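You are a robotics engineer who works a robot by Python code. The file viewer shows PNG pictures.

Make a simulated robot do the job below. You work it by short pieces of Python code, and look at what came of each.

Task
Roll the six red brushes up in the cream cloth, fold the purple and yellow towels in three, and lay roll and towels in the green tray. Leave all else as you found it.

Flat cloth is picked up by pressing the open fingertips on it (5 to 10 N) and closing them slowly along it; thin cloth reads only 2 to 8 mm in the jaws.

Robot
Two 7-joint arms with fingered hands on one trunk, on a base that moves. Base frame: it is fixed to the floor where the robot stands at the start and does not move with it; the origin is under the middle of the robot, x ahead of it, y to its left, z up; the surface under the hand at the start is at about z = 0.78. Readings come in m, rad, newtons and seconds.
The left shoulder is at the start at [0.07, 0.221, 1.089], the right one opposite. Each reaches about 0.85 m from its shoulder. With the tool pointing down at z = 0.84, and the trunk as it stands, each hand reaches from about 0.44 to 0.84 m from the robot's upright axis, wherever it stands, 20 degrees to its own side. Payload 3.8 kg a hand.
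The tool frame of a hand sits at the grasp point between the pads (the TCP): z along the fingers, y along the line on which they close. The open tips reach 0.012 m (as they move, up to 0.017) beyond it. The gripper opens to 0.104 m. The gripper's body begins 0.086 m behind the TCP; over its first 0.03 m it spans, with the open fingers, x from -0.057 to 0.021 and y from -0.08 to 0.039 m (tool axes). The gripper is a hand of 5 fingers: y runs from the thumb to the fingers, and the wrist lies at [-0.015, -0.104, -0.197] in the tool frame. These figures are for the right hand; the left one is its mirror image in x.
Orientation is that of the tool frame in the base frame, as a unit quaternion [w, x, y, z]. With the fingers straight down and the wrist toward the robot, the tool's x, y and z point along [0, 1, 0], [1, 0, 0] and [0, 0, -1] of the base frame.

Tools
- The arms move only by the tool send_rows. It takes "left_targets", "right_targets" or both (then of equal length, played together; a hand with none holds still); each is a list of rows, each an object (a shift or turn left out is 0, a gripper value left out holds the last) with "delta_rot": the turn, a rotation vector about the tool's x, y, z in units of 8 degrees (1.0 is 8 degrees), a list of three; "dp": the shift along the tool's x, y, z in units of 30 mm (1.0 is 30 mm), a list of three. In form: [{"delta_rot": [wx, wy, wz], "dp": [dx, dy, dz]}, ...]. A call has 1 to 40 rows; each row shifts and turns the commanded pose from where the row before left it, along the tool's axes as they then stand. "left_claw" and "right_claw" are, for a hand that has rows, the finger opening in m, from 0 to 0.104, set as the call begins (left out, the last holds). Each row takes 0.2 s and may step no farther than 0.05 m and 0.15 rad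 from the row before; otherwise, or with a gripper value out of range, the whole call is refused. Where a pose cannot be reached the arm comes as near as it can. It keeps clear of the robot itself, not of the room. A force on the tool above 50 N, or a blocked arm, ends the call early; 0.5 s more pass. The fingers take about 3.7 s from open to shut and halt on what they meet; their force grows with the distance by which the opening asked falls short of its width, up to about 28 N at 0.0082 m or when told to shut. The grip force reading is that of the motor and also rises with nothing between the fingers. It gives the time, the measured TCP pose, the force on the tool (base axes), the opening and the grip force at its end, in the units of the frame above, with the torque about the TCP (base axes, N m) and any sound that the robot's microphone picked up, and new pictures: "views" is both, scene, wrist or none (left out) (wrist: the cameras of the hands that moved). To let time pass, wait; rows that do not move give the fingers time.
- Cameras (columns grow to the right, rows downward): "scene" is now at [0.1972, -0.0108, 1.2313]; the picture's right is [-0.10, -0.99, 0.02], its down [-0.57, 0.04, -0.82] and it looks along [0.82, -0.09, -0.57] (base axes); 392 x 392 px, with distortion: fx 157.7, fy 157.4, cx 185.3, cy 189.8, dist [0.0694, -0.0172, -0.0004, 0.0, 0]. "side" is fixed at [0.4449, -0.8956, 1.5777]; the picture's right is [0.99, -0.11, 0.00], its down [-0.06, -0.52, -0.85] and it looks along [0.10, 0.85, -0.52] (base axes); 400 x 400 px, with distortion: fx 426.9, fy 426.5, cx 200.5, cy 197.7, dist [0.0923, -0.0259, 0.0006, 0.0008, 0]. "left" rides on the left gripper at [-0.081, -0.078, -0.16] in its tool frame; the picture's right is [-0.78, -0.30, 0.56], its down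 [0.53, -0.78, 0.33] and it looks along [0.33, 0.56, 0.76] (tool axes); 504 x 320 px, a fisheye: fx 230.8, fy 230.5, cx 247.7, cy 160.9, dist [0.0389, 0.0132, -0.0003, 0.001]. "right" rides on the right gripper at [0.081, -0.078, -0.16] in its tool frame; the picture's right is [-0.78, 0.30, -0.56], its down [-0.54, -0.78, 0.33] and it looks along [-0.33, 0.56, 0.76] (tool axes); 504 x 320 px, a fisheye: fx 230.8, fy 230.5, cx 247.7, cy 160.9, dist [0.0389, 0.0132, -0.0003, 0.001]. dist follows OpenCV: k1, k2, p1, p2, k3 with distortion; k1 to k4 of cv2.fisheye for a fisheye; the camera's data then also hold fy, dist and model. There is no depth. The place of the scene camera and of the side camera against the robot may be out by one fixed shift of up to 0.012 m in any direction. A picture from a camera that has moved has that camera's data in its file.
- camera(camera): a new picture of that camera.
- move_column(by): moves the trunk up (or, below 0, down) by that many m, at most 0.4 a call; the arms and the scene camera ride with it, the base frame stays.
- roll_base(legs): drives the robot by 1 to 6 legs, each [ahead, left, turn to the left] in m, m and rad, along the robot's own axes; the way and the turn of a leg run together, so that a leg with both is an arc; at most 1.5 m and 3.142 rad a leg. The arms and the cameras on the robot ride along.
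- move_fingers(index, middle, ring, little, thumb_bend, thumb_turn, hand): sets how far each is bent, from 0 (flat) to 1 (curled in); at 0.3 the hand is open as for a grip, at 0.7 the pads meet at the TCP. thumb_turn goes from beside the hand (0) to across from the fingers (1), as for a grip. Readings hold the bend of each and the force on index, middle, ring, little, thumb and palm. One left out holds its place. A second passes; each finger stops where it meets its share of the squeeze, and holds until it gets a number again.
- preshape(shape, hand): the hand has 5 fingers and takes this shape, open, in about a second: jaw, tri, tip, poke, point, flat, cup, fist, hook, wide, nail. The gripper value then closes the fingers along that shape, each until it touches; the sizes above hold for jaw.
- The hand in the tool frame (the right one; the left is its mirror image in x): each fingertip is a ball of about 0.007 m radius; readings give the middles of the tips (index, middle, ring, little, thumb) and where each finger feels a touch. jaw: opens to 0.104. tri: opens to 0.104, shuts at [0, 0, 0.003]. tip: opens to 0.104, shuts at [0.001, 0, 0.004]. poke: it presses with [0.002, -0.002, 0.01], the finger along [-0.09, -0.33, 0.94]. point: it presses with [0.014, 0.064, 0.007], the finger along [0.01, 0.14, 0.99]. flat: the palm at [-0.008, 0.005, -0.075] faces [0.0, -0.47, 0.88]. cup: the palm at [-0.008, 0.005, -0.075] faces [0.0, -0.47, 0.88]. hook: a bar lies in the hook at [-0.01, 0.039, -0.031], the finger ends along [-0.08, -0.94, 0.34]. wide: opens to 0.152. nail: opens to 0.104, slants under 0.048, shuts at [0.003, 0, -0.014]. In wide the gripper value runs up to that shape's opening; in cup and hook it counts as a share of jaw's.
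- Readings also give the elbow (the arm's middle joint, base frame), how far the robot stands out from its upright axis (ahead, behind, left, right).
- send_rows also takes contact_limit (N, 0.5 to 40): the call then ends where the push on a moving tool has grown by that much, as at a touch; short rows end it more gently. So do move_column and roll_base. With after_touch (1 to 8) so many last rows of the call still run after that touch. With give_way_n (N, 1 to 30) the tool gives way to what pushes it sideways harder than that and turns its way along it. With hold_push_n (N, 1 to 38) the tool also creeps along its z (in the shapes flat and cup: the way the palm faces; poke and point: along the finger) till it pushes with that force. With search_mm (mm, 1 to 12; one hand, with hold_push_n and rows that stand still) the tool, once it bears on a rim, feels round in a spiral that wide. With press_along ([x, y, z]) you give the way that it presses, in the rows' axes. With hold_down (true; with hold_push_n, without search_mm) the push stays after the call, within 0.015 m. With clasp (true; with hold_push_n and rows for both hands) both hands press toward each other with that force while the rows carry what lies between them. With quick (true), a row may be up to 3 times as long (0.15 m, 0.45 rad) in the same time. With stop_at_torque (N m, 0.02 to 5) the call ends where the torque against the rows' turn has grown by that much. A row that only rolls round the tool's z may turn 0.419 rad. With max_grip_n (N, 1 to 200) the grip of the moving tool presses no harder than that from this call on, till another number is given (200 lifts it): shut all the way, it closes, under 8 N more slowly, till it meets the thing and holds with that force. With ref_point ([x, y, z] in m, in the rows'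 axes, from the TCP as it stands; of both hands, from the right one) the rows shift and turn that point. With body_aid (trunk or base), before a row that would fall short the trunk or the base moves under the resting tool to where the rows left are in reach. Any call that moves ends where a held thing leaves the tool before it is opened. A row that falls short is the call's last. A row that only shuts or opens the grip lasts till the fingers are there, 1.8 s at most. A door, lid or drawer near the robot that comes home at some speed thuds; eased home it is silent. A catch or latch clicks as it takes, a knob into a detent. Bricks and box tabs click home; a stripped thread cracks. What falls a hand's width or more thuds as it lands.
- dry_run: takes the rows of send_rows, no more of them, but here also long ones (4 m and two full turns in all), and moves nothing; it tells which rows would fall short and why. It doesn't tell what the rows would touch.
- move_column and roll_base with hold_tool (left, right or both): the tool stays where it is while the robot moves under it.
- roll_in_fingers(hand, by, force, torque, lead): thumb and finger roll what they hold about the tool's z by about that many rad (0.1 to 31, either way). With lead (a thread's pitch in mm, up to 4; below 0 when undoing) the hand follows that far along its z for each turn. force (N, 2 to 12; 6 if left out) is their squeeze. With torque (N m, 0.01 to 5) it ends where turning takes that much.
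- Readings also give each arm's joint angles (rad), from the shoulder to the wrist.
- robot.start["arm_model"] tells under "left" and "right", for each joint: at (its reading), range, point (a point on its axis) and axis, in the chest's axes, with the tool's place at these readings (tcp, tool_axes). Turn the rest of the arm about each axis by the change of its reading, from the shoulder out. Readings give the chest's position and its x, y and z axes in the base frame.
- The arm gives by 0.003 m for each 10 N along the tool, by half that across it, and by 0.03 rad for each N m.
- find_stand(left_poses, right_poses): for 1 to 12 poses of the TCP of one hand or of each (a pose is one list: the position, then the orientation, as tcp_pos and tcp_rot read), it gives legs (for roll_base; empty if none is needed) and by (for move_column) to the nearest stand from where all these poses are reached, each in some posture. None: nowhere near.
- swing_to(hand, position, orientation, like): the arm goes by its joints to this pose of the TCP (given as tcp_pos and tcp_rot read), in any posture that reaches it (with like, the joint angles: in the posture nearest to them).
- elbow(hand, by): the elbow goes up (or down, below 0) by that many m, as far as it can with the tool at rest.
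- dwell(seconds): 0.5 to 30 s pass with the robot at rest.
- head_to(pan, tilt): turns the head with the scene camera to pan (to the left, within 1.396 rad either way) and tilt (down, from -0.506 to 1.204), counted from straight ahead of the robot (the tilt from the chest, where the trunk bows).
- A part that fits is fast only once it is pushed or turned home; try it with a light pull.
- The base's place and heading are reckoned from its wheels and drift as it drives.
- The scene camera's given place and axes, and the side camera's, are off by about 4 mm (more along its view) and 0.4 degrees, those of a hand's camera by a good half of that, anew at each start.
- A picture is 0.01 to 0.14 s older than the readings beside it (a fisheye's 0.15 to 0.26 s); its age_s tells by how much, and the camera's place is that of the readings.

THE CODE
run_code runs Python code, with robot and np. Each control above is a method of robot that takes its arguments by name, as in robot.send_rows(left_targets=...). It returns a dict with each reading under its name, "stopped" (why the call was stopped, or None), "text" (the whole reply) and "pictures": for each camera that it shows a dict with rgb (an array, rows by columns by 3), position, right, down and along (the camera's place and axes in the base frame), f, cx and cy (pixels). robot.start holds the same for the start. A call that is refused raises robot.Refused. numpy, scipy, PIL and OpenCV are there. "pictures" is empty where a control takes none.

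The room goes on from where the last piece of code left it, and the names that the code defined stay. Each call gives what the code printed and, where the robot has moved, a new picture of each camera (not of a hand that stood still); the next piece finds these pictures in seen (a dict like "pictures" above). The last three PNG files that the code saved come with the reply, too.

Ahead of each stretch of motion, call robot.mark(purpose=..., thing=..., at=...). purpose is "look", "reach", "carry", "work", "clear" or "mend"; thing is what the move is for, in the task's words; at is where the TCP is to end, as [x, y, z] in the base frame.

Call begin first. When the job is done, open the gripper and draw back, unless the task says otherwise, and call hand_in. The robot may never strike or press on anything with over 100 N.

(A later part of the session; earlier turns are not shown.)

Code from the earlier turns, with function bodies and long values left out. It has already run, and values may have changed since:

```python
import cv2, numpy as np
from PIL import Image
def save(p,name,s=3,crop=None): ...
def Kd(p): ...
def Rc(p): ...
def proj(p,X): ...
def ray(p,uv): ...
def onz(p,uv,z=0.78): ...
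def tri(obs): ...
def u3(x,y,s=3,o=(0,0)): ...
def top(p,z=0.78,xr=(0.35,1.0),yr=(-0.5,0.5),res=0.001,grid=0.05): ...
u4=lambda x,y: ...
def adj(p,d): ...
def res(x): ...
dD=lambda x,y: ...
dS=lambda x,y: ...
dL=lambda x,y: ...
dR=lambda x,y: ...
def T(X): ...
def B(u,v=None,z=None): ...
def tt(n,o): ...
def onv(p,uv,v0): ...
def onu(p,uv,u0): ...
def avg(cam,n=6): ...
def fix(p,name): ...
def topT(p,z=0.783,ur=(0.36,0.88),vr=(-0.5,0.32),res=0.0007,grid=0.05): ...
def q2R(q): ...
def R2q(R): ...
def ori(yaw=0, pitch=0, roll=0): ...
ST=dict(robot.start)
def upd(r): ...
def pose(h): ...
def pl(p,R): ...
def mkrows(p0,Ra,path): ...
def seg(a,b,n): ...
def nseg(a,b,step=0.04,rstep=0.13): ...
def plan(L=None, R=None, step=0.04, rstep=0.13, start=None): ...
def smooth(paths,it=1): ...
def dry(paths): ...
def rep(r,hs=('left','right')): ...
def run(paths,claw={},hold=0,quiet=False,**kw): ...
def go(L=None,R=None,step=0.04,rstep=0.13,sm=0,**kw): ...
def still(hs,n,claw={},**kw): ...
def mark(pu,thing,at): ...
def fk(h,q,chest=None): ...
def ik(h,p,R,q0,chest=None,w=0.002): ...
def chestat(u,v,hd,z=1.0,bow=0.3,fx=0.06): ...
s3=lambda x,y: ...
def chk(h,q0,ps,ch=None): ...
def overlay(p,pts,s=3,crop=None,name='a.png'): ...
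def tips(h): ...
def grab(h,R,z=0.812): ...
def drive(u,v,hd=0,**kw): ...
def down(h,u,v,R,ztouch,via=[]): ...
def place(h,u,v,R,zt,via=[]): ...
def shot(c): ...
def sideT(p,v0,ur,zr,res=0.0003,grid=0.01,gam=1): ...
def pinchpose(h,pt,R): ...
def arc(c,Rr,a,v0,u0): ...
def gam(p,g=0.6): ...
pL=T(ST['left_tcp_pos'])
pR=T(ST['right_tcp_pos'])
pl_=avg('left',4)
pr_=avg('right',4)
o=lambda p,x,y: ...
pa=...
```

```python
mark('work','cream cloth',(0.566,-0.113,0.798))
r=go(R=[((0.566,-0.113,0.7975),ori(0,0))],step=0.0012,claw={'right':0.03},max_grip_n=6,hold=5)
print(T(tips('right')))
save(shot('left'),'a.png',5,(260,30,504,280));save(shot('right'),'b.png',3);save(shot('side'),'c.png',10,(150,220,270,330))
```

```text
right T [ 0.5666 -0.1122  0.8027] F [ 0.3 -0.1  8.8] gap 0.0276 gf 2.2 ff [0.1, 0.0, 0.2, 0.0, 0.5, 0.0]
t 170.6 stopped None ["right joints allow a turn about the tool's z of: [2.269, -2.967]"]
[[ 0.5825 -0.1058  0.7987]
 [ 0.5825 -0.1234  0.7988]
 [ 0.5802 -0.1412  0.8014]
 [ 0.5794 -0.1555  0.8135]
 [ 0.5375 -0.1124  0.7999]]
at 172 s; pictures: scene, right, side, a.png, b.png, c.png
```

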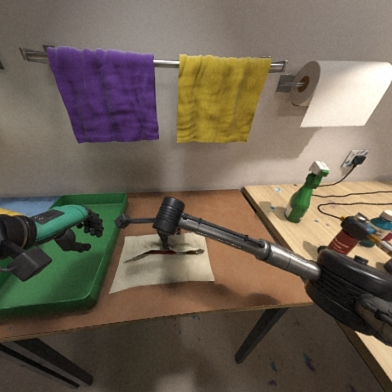

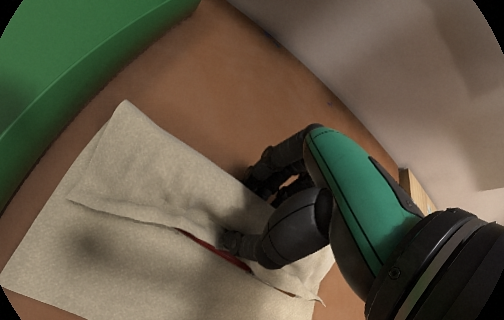

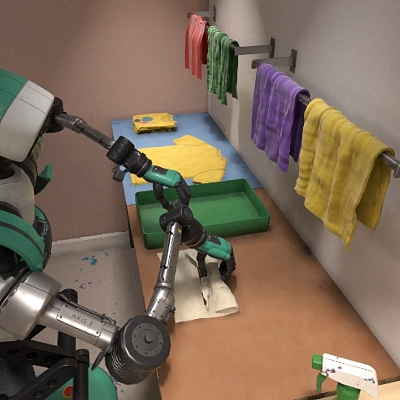

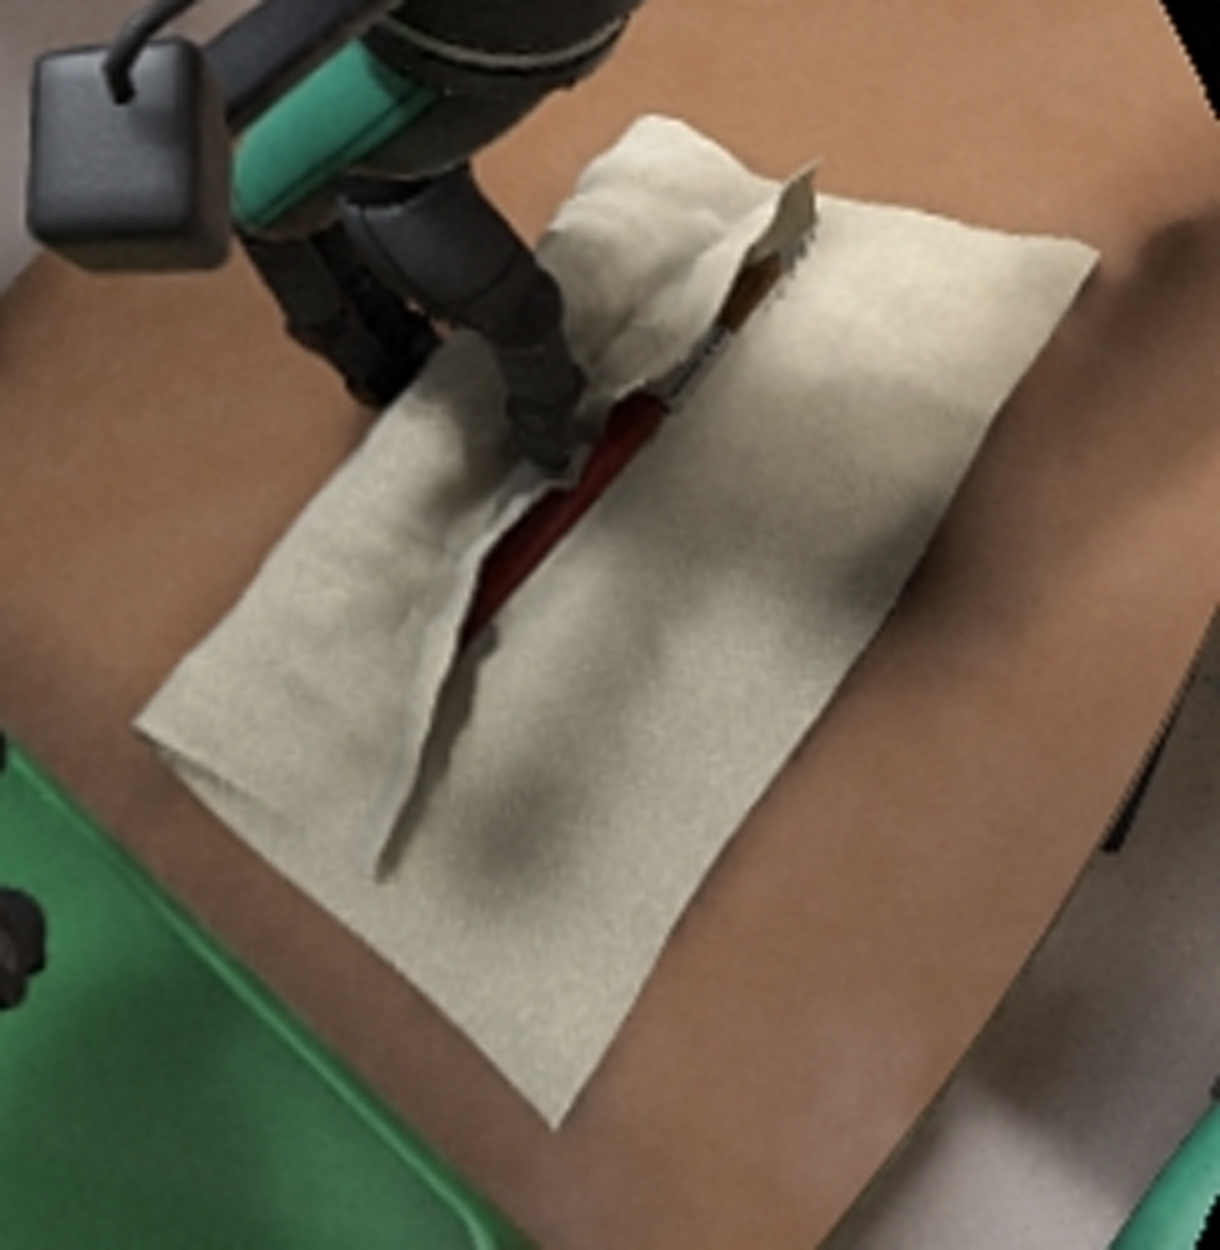

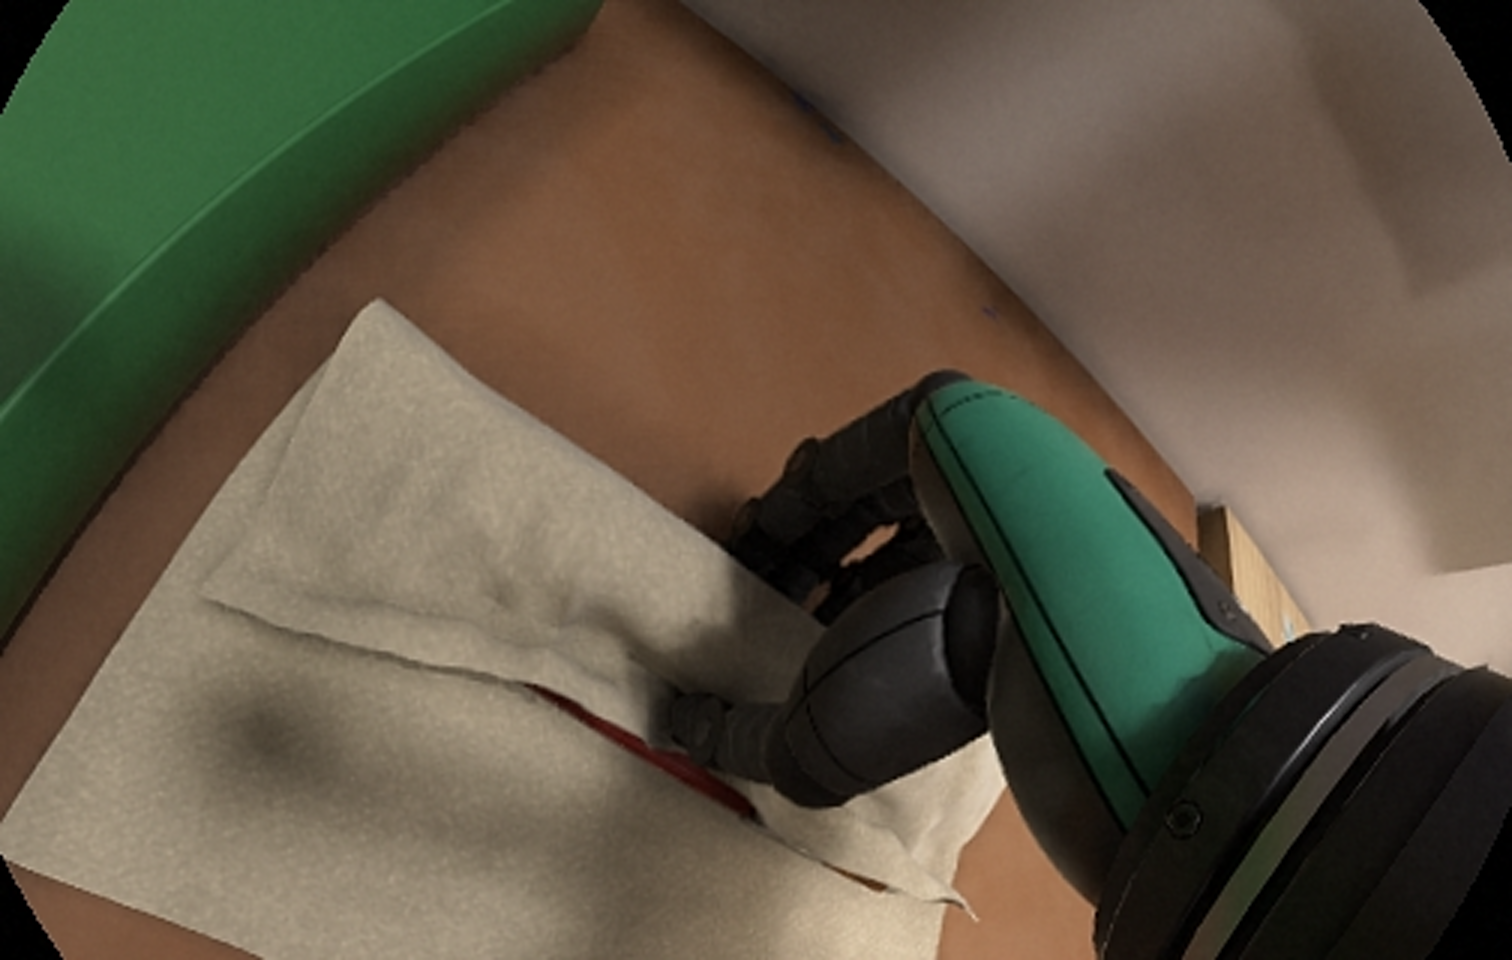

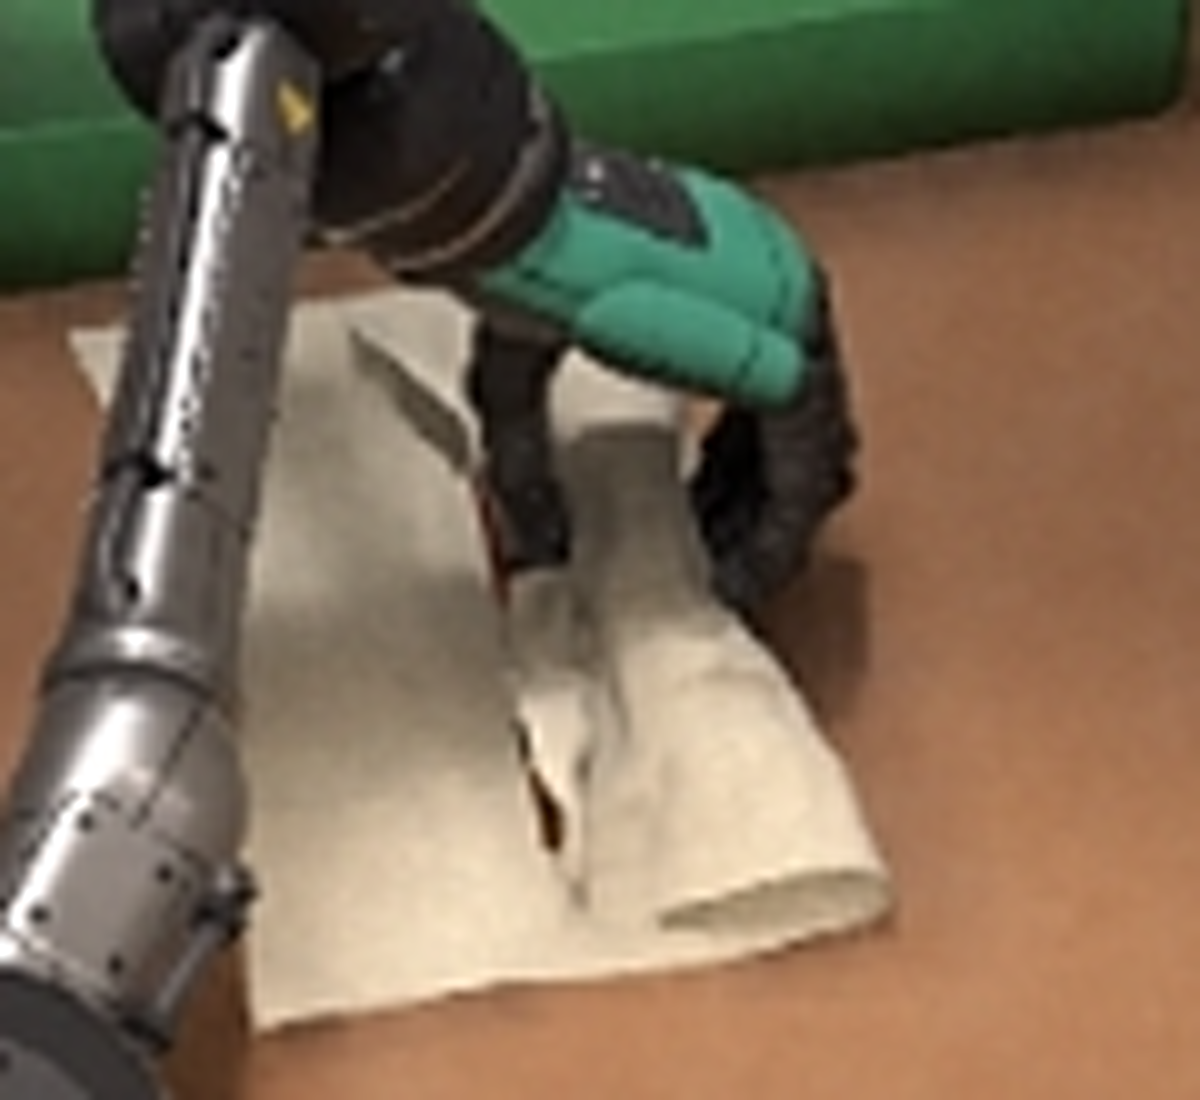

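```python
mark('clear','cream cloth',(0.56,-0.113,0.84))
r=go(R=[((0.562,-0.113,0.8045),ori(0,0))],claw={'right':0.04},hold=3,quiet=True)
mark('reach','cream cloth',(0.455,-0.19,0.793))
go(R=[((0.56,-0.113,0.845),ori(0,0),0.012),((0.50,-0.185,0.855),ori(15,0),0.025)],sm=1,quiet=True)
pa=plan(L=[((0.452,-0.03,0.862),ori(-15,0))],R=[((0.452,-0.19,0.85),ori(15,0))],step=0.02);print(dry(pa))
r=run(pa,claw={'left':0.036,'right':0.036})
pl_=shot('left');pr_=shot('right')
Image.fromarray(topT(pl_,0.790,(0.39,0.62),(-0.28,0.06),0.0003,0.01)).save('a.png')
Image.fromarray(topT(pr_,0.785,(0.39,0.62),(-0.28,0.06),0.0003,0.01)).save('b.png')
```

```text
every row is in reach
left fingertips at the last pose, as now bent (base frame): [[0.466, 0.019, 0.858], [0.469, 0.036, 0.858], [0.471, 0.053, 0.862], [0.476, 0.067, 0.874], [0.435, 0.029, 0.859]]
right fingertips at the last pose, as now bent (base frame): [[0.495, -0.116, 0.846], [0.501, -0.132, 0.846], [0.509, -0.147, 0.85], [0.515, -0.16, 0.862], [0.446, -0.142, 0.847]]
left T [ 0.4519 -0.0305  0.8626] F [ 0.4  0.  -0.2] gap 0.0361 gf 0.0 ff [0.0, 0.0, 0.1, 0.0, 0.0, 0.0]
right T [ 0.4518 -0.1909  0.85  ] F [-0.  -0.2 -0.2] gap 0.0366 gf 0.1 ff [0.0, 0.0, 0.1, 0.0, 0.0, 0.1]
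t 177.3 stopped None ["left joints allow a turn about the tool's z of: [4.014, -1.745]", "right joints allow a turn about the tool's z of: [1.745, -4.014]"]
at 177 s; pictures: scene, right, left, side, a.png, b.png
```

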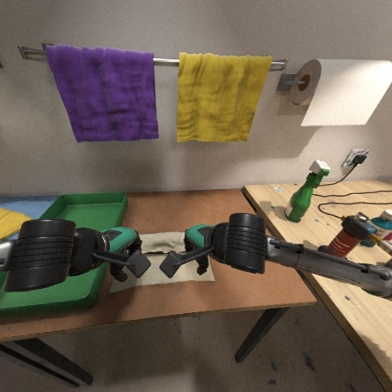

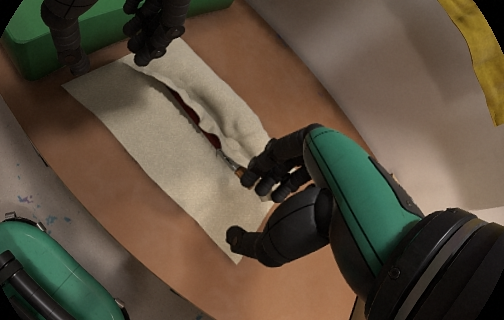

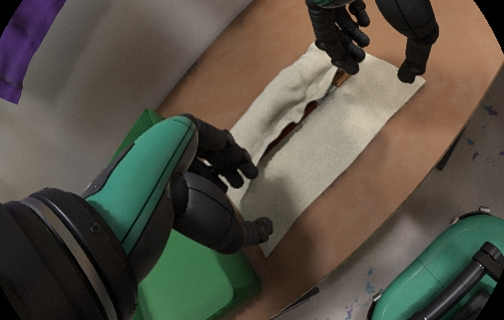

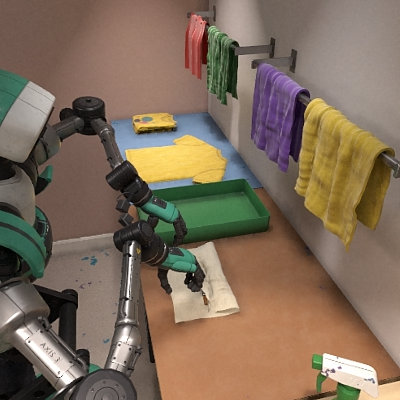

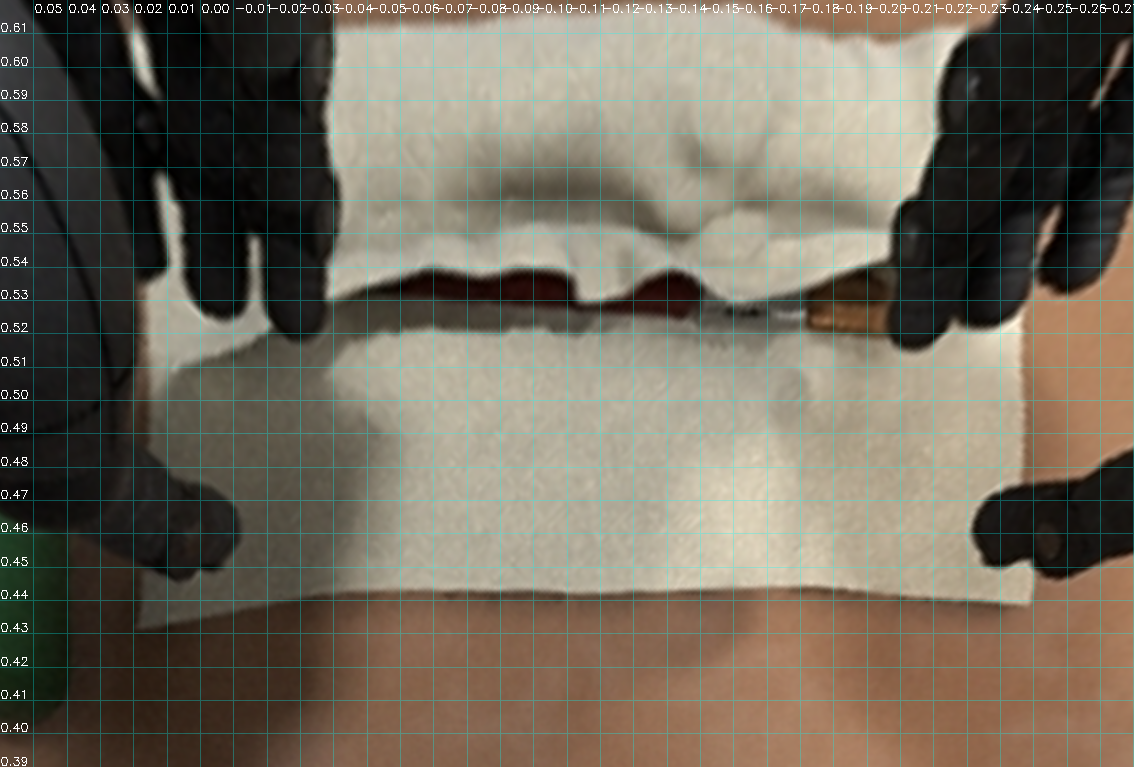

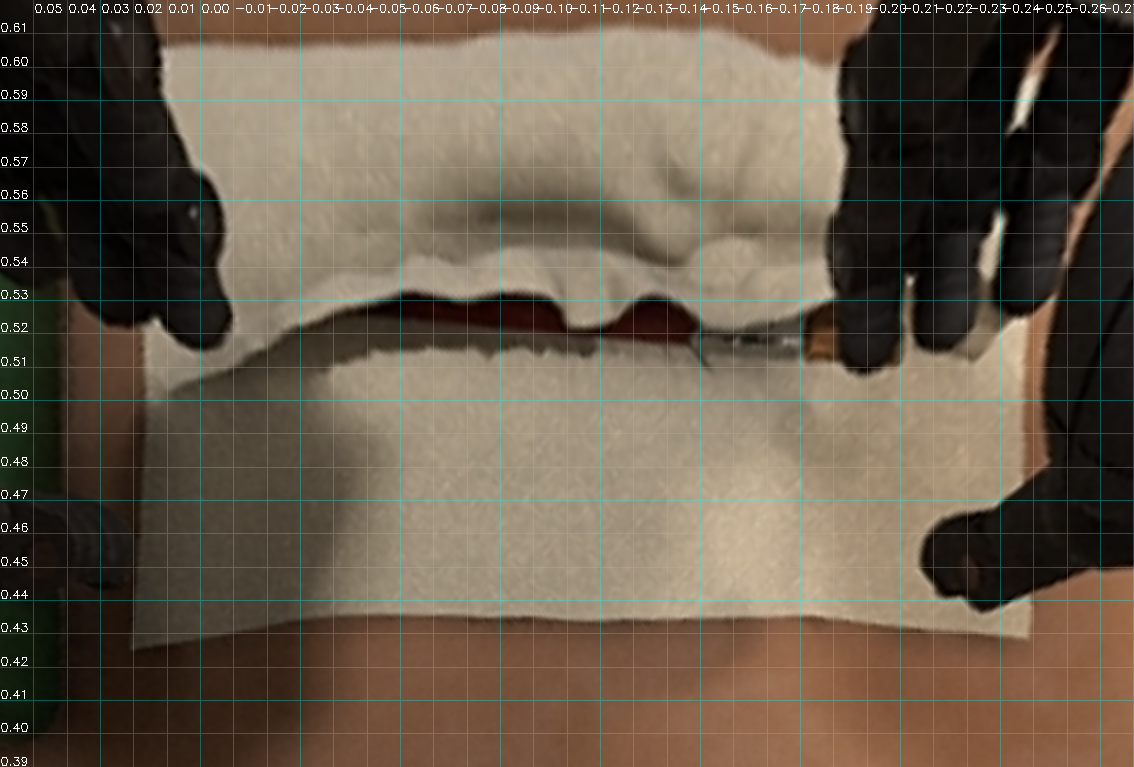

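```python
RL,RR=ori(-15,2.5),ori(15,2)
go(L=[((0.4595,-0.035,0.83),RL),((0.4595,-0.035,0.803),RL)],R=[((0.4585,-0.187,0.825),RR),((0.4585,-0.187,0.799),RR)],claw={'left':0.031,'right':0.031},step=0.012,quiet=True)
r=still(['left','right'],6,hold_push_n=8)
mark('work','cream cloth',(0.59,-0.035,0.805))
r=still(['left','right'],8,claw={'left':0.0,'right':0.0},hold_push_n=8,max_grip_n=200)
print(ST['left_fingertips'],ST['right_fingertips'])
r=go(L=[((0.465,-0.035,0.825),RL)],R=[((0.463,-0.187,0.820),RR)],step=0.006)
save(shot('left'),'a.png',4,(200,20,504,300));save(shot('right'),'b.png',4,(20,20,324,300));save(shot('side'),'c.png',10,(150,220,270,330))
```

```text
left T [ 0.4583 -0.0356  0.7965] F [-0.3  0.4  9.8] gap 0.0317 gf 0.0 ff [0.0, 0.0, 0.0, 0.0, 10.4, 0.0]
right T [ 0.4574 -0.1861  0.7933] F [-0.8 -1.1  9.7] gap 0.0317 gf 0.0 ff [0.0, 0.1, 0.0, 0.0, 9.7, 0.1]
t 180.4 stopped None ["left joints allow a turn about the tool's z of: [0.873, -1.745]", "right joints allow a turn about the tool's z of: [0.698, -4.014]"]
left T [ 0.4588 -0.0355  0.7955] F [-0.3  1.1  8. ] gap 0.0 gf 28.4 ff [0.0, 0.1, 0.0, 0.0, 0.0, 0.0]
right T [ 0.458  -0.186   0.7923] F [ 0.2 -1.5  8.2] gap 0.0 gf 27.3 ff [0.0, 0.0, 0.0, 0.0, 0.0, 0.0]
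t 183.4 stopped None ["left joints allow a turn about the tool's z of: [0.873, -1.745]", "right joints allow a turn about the tool's z of: [0.698, -4.014]"]
[[-0.0063, 0.003, 0.0033], [0.0104, -0.0017, 0.0035], [0.0291, -0.0003, -0.0006], [0.0436, 0.002, -0.0124], [0.0016, -0.0006, 0.0018]] [[0.0069, 0.0023, 0.0032], [-0.0102, -0.001, 0.0022], [-0.0288, -0.001, 0.0002], [-0.043, 0.0019, -0.0115], [-0.0008, -0.0009, 0.0026]]
left T [ 0.4645 -0.0345  0.8208] F [-0.1  0.  -0.3] gap 0.0 gf 2.4 ff [0.0, 0.0, 0.0, 0.1, 0.1, 0.0]
right T [ 0.4637 -0.1871  0.8156] F [ 0.   0.2 -0.3] gap 0.0 gf 3.1 ff [0.0, 0.0, 0.0, 0.0, 0.1, 0.0]
t 185.3 stopped None ["left joints allow a turn about the tool's z of: [4.014, -1.745]", "right joints allow a turn about the tool's z of: [0.698, -4.014]"]
at 185 s; pictures: scene, right, left, side, a.png, b.png, c.png
```

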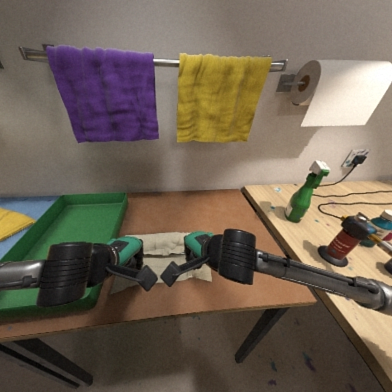

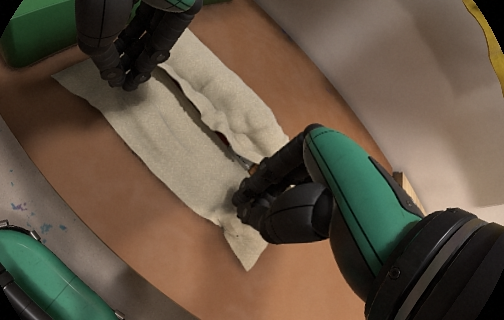

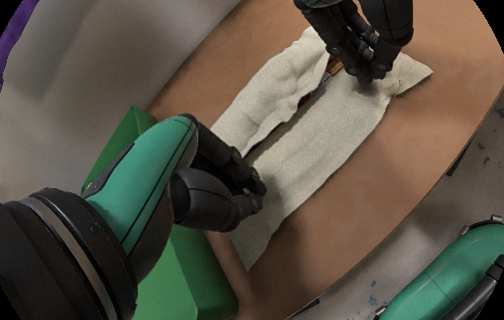

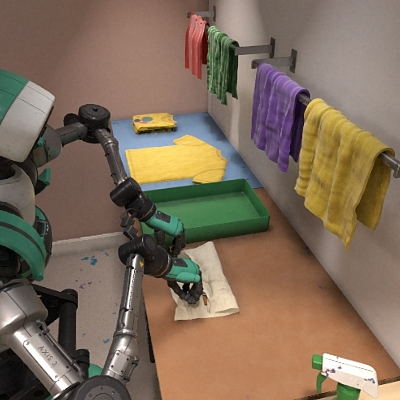

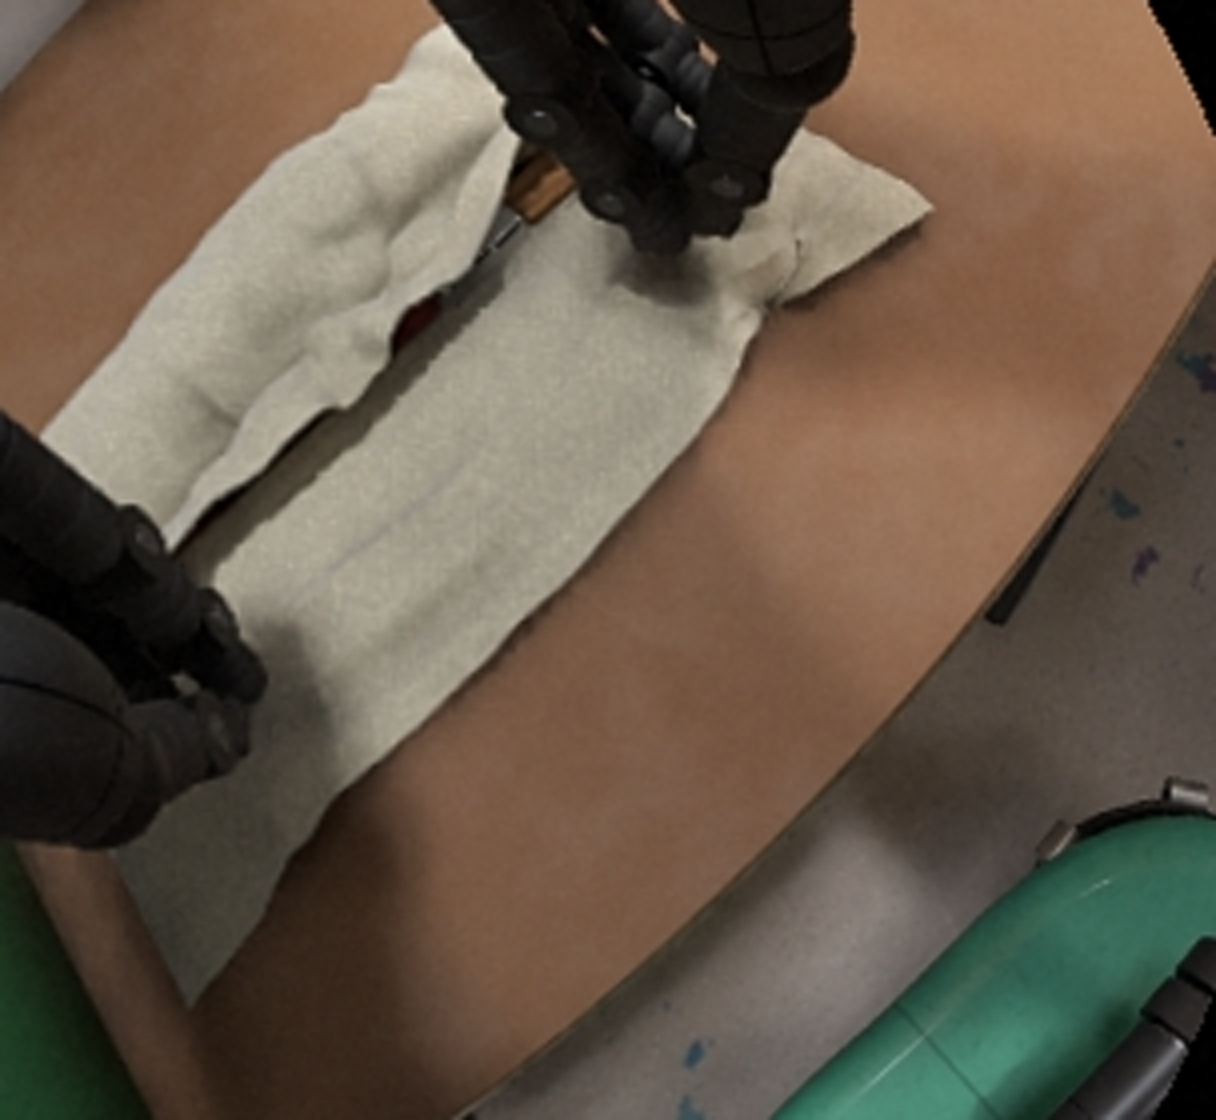

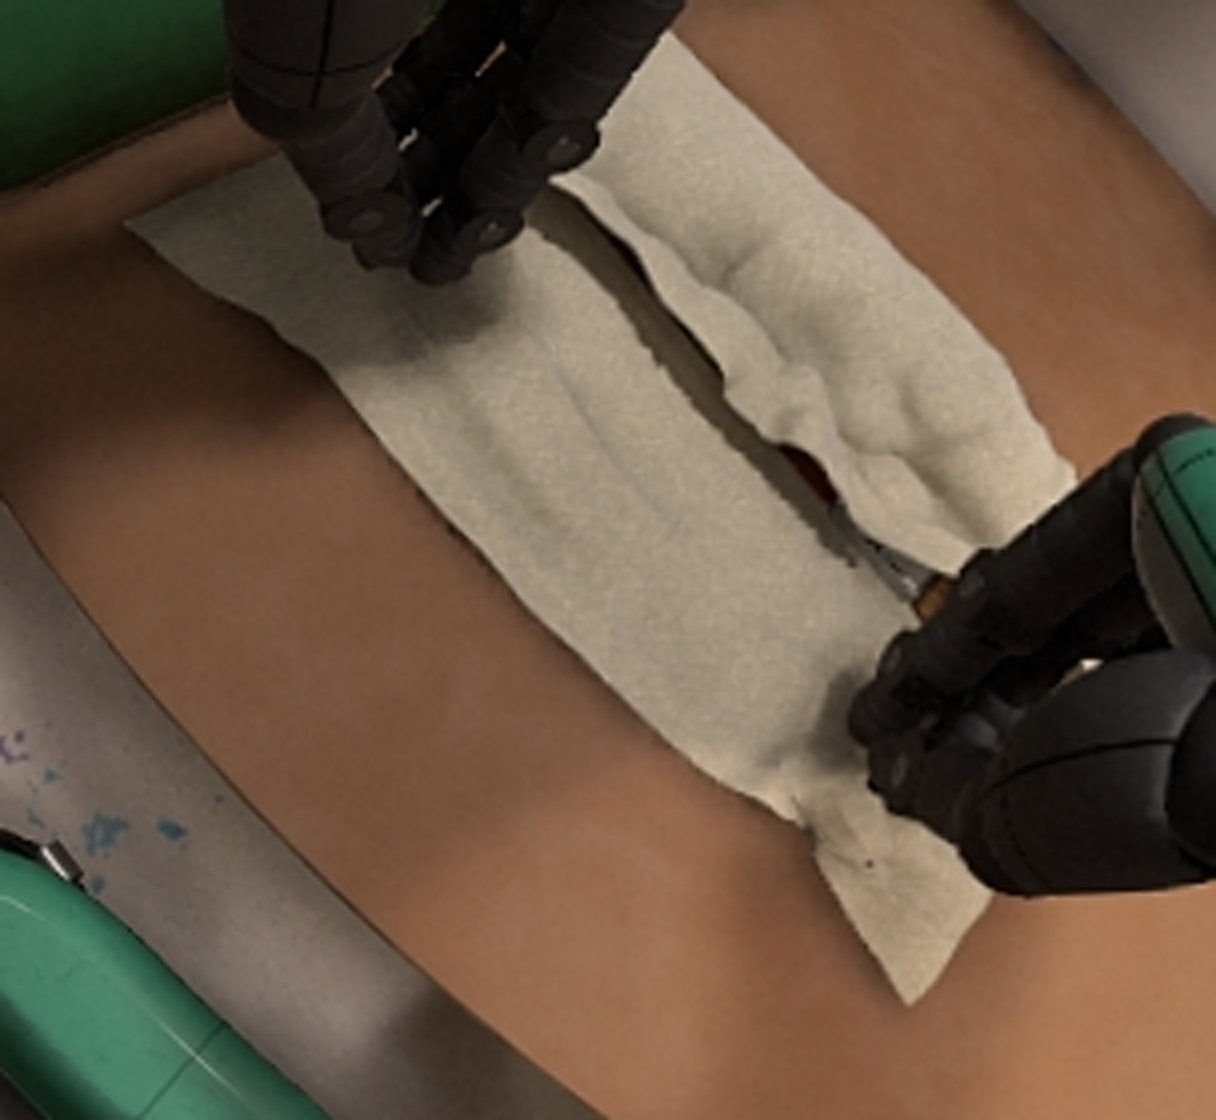

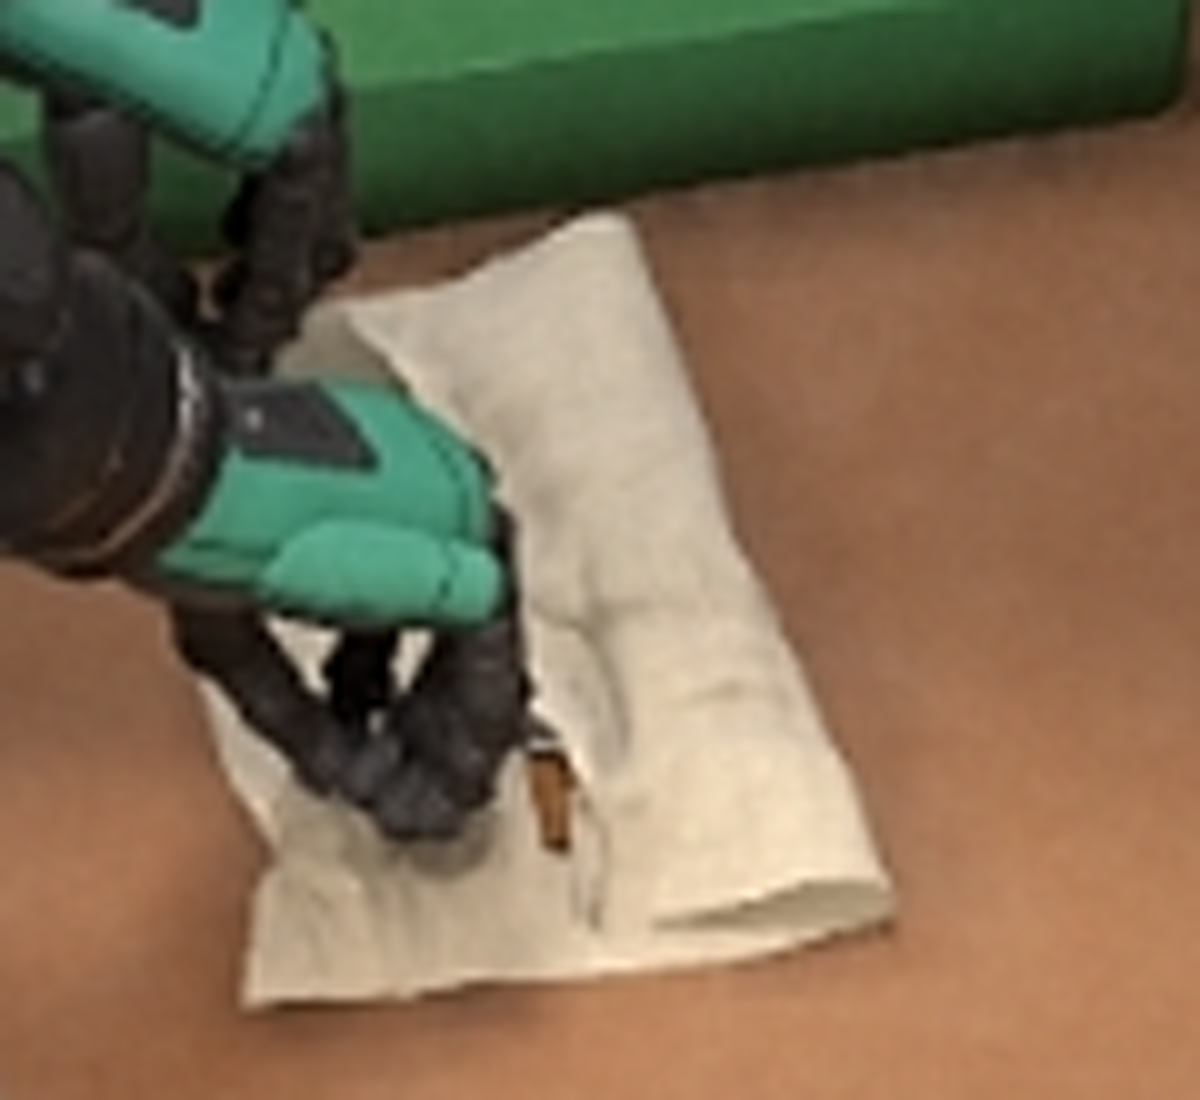

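```python
mark('mend','cream cloth',(0.46,-0.035,0.797))
RL,RR=ori(-15,0),ori(15,-0.5)
r=go(L=[((0.461,-0.035,0.818),RL)],R=[((0.463,-0.178,0.813),RR)],claw={'left':0.038,'right':0.038},hold=5)
if min(ST['left_finger_gap'],ST['right_finger_gap'])<0.034: still(['left','right'],1,claw={'left':0.038,'right':0.038})
pl_=shot('left');pr_=shot('right')
Image.fromarray(topT(pl_,0.789,(0.39,0.56),(-0.28,0.06),0.0003,0.01)).save('a.png')
Image.fromarray(topT(pr_,0.784,(0.39,0.56),(-0.28,0.06),0.0003,0.01)).save('b.png')
print(T(tips('left')),T(tips('right')))
```

```text
left T [ 0.4621 -0.0352  0.8186] F [ 0.2 -0.2  0. ] gap 0.0377 gf 0.0 ff [0.0, 0.1, 0.0, 0.0, 0.1, 0.1]
right T [ 0.4628 -0.1783  0.8131] F [-0.1  0.   0. ] gap 0.0375 gf 0.1 ff [0.0, 0.0, 0.0, 0.1, 0.0, 0.1]
t 186.7 stopped None ["left joints allow a turn about the tool's z of: [4.014, -1.745]", "right joints allow a turn about the tool's z of: [1.745, -4.014]"]
[[ 0.4854 -0.0471  0.8154]
 [ 0.4901 -0.0312  0.814 ]
 [ 0.4947 -0.0149  0.8173]
 [ 0.4992 -0.0015  0.8302]
 [ 0.4358 -0.0278  0.8157]] [[ 0.4862 -0.1663  0.8085]
 [ 0.4908 -0.1821  0.8091]
 [ 0.4949 -0.1985  0.8131]
 [ 0.5015 -0.2111  0.8248]
 [ 0.4362 -0.1851  0.811 ]]
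at 187 s; pictures: scene, right, left, side, a.png, b.png
```

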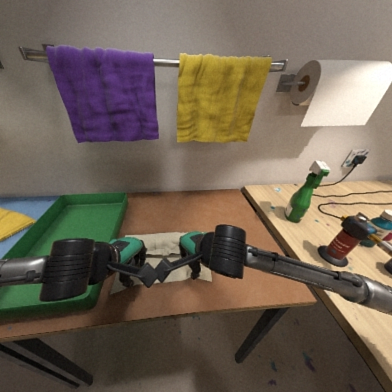

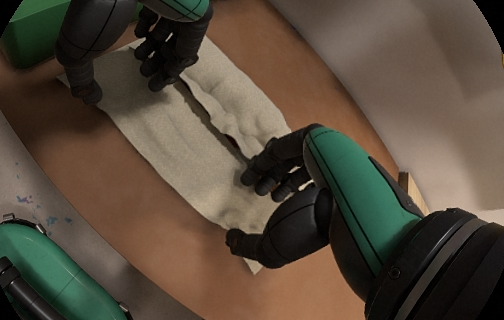

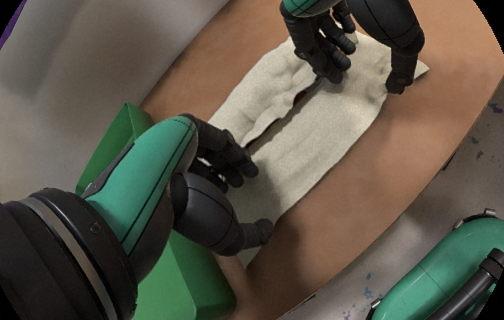

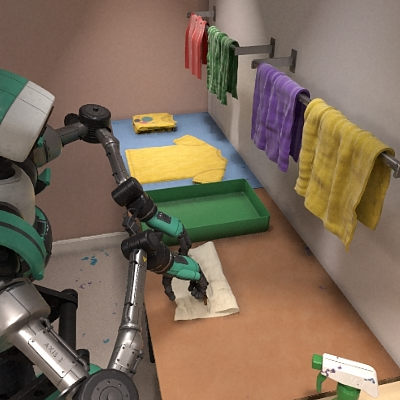

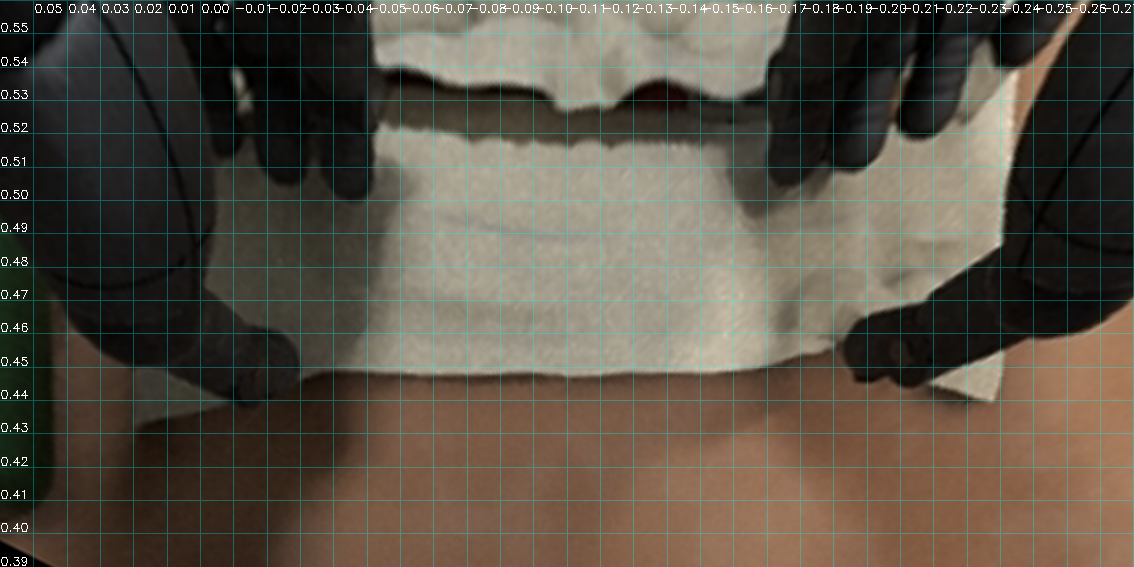

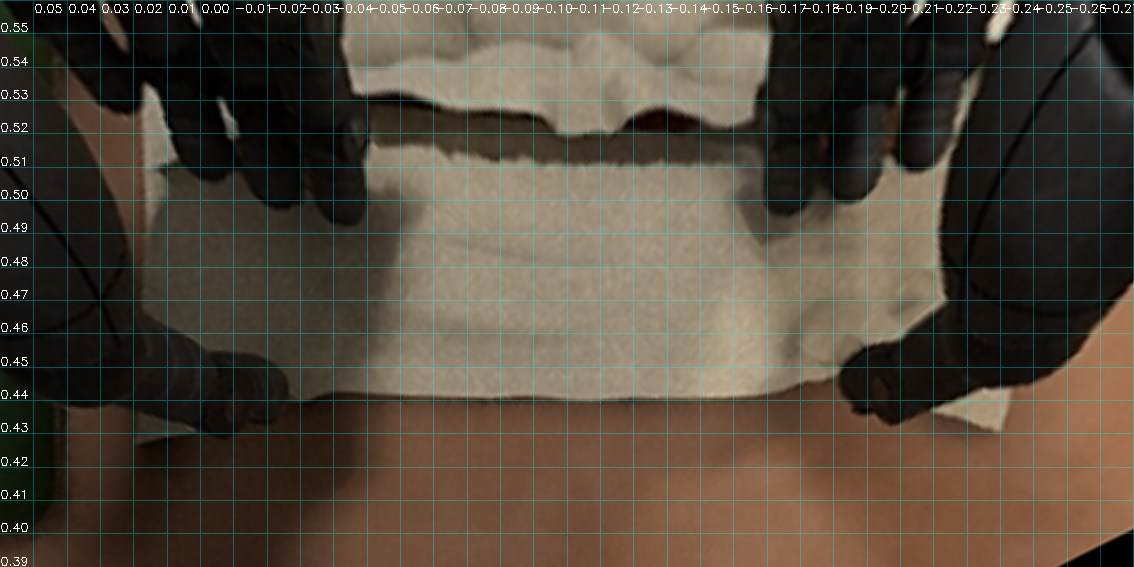

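```python
go(L=[((0.4615,-0.028,0.801),RL)],R=[((0.469,-0.178,0.797),RR)],step=0.008,quiet=True)
r=still(['left','right'],6,hold_push_n=8)
print(ST['left_torque'],ST['right_torque'],T(tips('left')),T(tips('right')))
```

```text
left T [ 0.4615 -0.0278  0.7959] F [0.7 0.9 8.2] gap 0.0389 gf 0.2 ff [3.2, 0.0, 0.0, 0.0, 0.1, 0.0]
right T [ 0.4696 -0.1781  0.7928] F [-0.1 -1.   7.7] gap 0.0386 gf 0.0 ff [0.2, 0.0, 0.1, 0.0, 0.0, 0.0]
t 189.3 stopped None ["left joints allow a turn about the tool's z of: [4.014, -1.745]", "right joints allow a turn about the tool's z of: [1.745, -4.014]"]
[-0.08, -0.21, 0.03] [0.1, -0.24, -0.03] [[ 0.4849 -0.0396  0.7928]
 [ 0.4889 -0.0244  0.7925]
 [ 0.4941 -0.0074  0.7949]
 [ 0.4985  0.0058  0.8079]
 [ 0.4353 -0.0204  0.7928]] [[ 0.493  -0.1659  0.7885]
 [ 0.4976 -0.1816  0.7891]
 [ 0.5019 -0.198   0.7929]
 [ 0.5084 -0.2106  0.8046]
 [ 0.4431 -0.185   0.7904]]
at 189 s; pictures: scene, right, left, side
```

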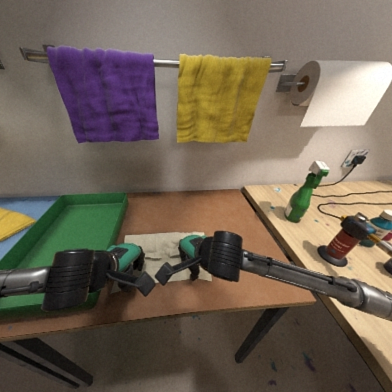

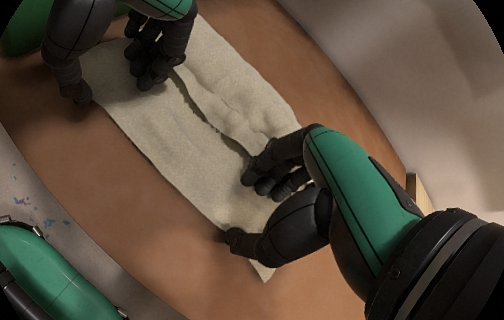

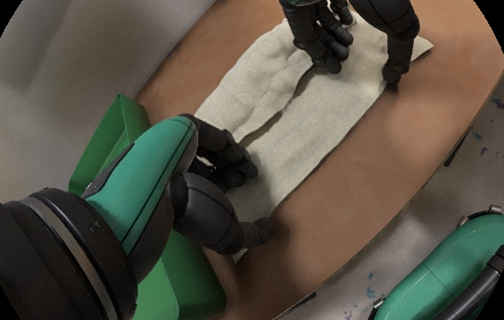

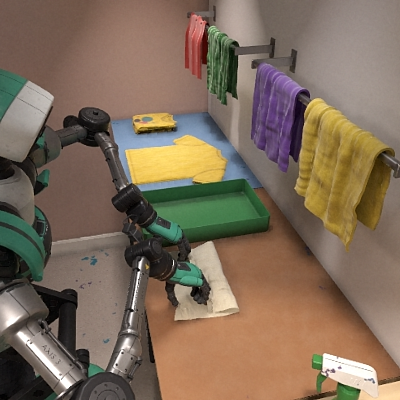

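```python
def share(h):
    tq=np.array(ST[h+'_torque']);x=pose(h)[1].apply([1,0,0]);return float(-tq@x/max(ST[h+'_force'][2],1))
def tilt(dl,dr,n=3,F=8):
    a={}
    if dl is not None: a['left_targets']=[dict(delta_rot=[-dl/8,0,0])]+[dict(dp=[0,0,0])]*n
    if dr is not None: a['right_targets']=[dict(delta_rot=[-dr/8,0,0])]+[dict(dp=[0,0,0])]*n
    r=upd(robot.send_rows(**a,hold_push_n=F));rep(r);print(share('left'),share('right'))
tilt(1.2,1.4)
```

```text
left T [ 0.4627 -0.0281  0.7955] F [ 1.6 -0.5  7. ] gap 0.0324 gf 3.5 ff [1.0, 0.0, 0.0, 0.0, 0.0, 0.1]
right T [ 0.4694 -0.1778  0.7931] F [-0.3 -0.1  9.4] gap 0.0373 gf 0.0 ff [0.0, 0.1, 0.0, 0.1, 7.5, 0.1]
t 190.6 stopped None ["left joints allow a turn about the tool's z of: [4.014, -1.745]", "right joints allow a turn about the tool's z of: [1.745, -4.014]"]
0.02645531139742347 -0.013421177246925271
at 191 s; pictures: scene, left, side
```

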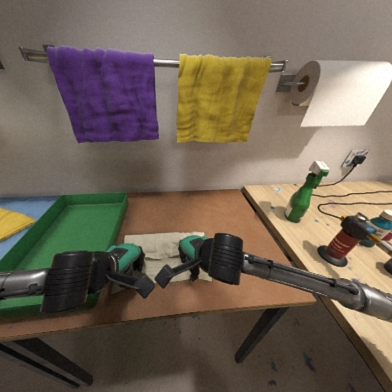

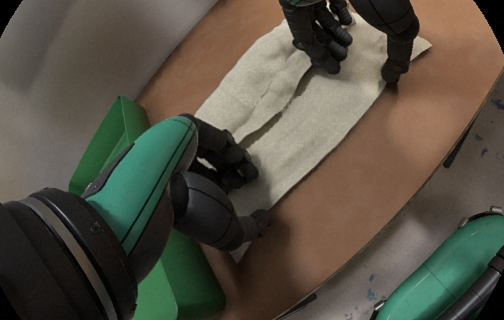

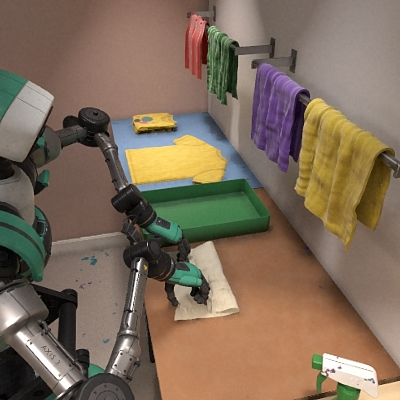

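```python
print(ST['left_fingertips'],ST['right_fingertips'])
tilt(0.7,-0.6)
print(ST['left_fingertips'],ST['right_fingertips'])
```

```text
[[-0.0066, 0.0236, 0.0038], [0.0114, 0.0228, 0.0025], [0.0283, 0.0201, 0.001], [0.0425, 0.0235, -0.012], [-0.0005, -0.0168, 0.0014]] [[0.0056, 0.0258, 0.0043], [-0.0114, 0.0251, 0.0035], [-0.0277, 0.0259, -0.0002], [-0.0416, 0.0289, -0.0119], [0.0003, -0.0274, 0.0024]]
left T [ 0.4617 -0.0279  0.7957] F [ 1.9 -0.3  8.3] gap 0.0281 gf 0.9 ff [0.2, 0.1, 0.0, 0.1, 5.9, 0.1]
right T [ 0.4696 -0.1778  0.7929] F [ 0.2 -0.7  7. ] gap 0.0375 gf 0.0 ff [0.1, 0.1, 0.0, 0.0, 5.7, 0.0]
t 191.8 stopped None ["left joints allow a turn about the tool's z of: [4.014, -1.745]", "right joints allow a turn about the tool's z of: [0.698, -4.014]"]
-0.009066992703547185 -0.01781136537485434
[[-0.0058, 0.0212, 0.0047], [0.0101, 0.0209, 0.0035], [0.0281, 0.0162, 0.0011], [0.0432, 0.0177, -0.0124], [-0.0014, -0.0167, 0.0017]] [[0.0058, 0.0255, 0.0038], [-0.0118, 0.0259, 0.0032], [-0.0277, 0.0259, -0.0002], [-0.0416, 0.0289, -0.0119], [0.0003, -0.0274, 0.0024]]
at 192 s; pictures: scene, left, side
```

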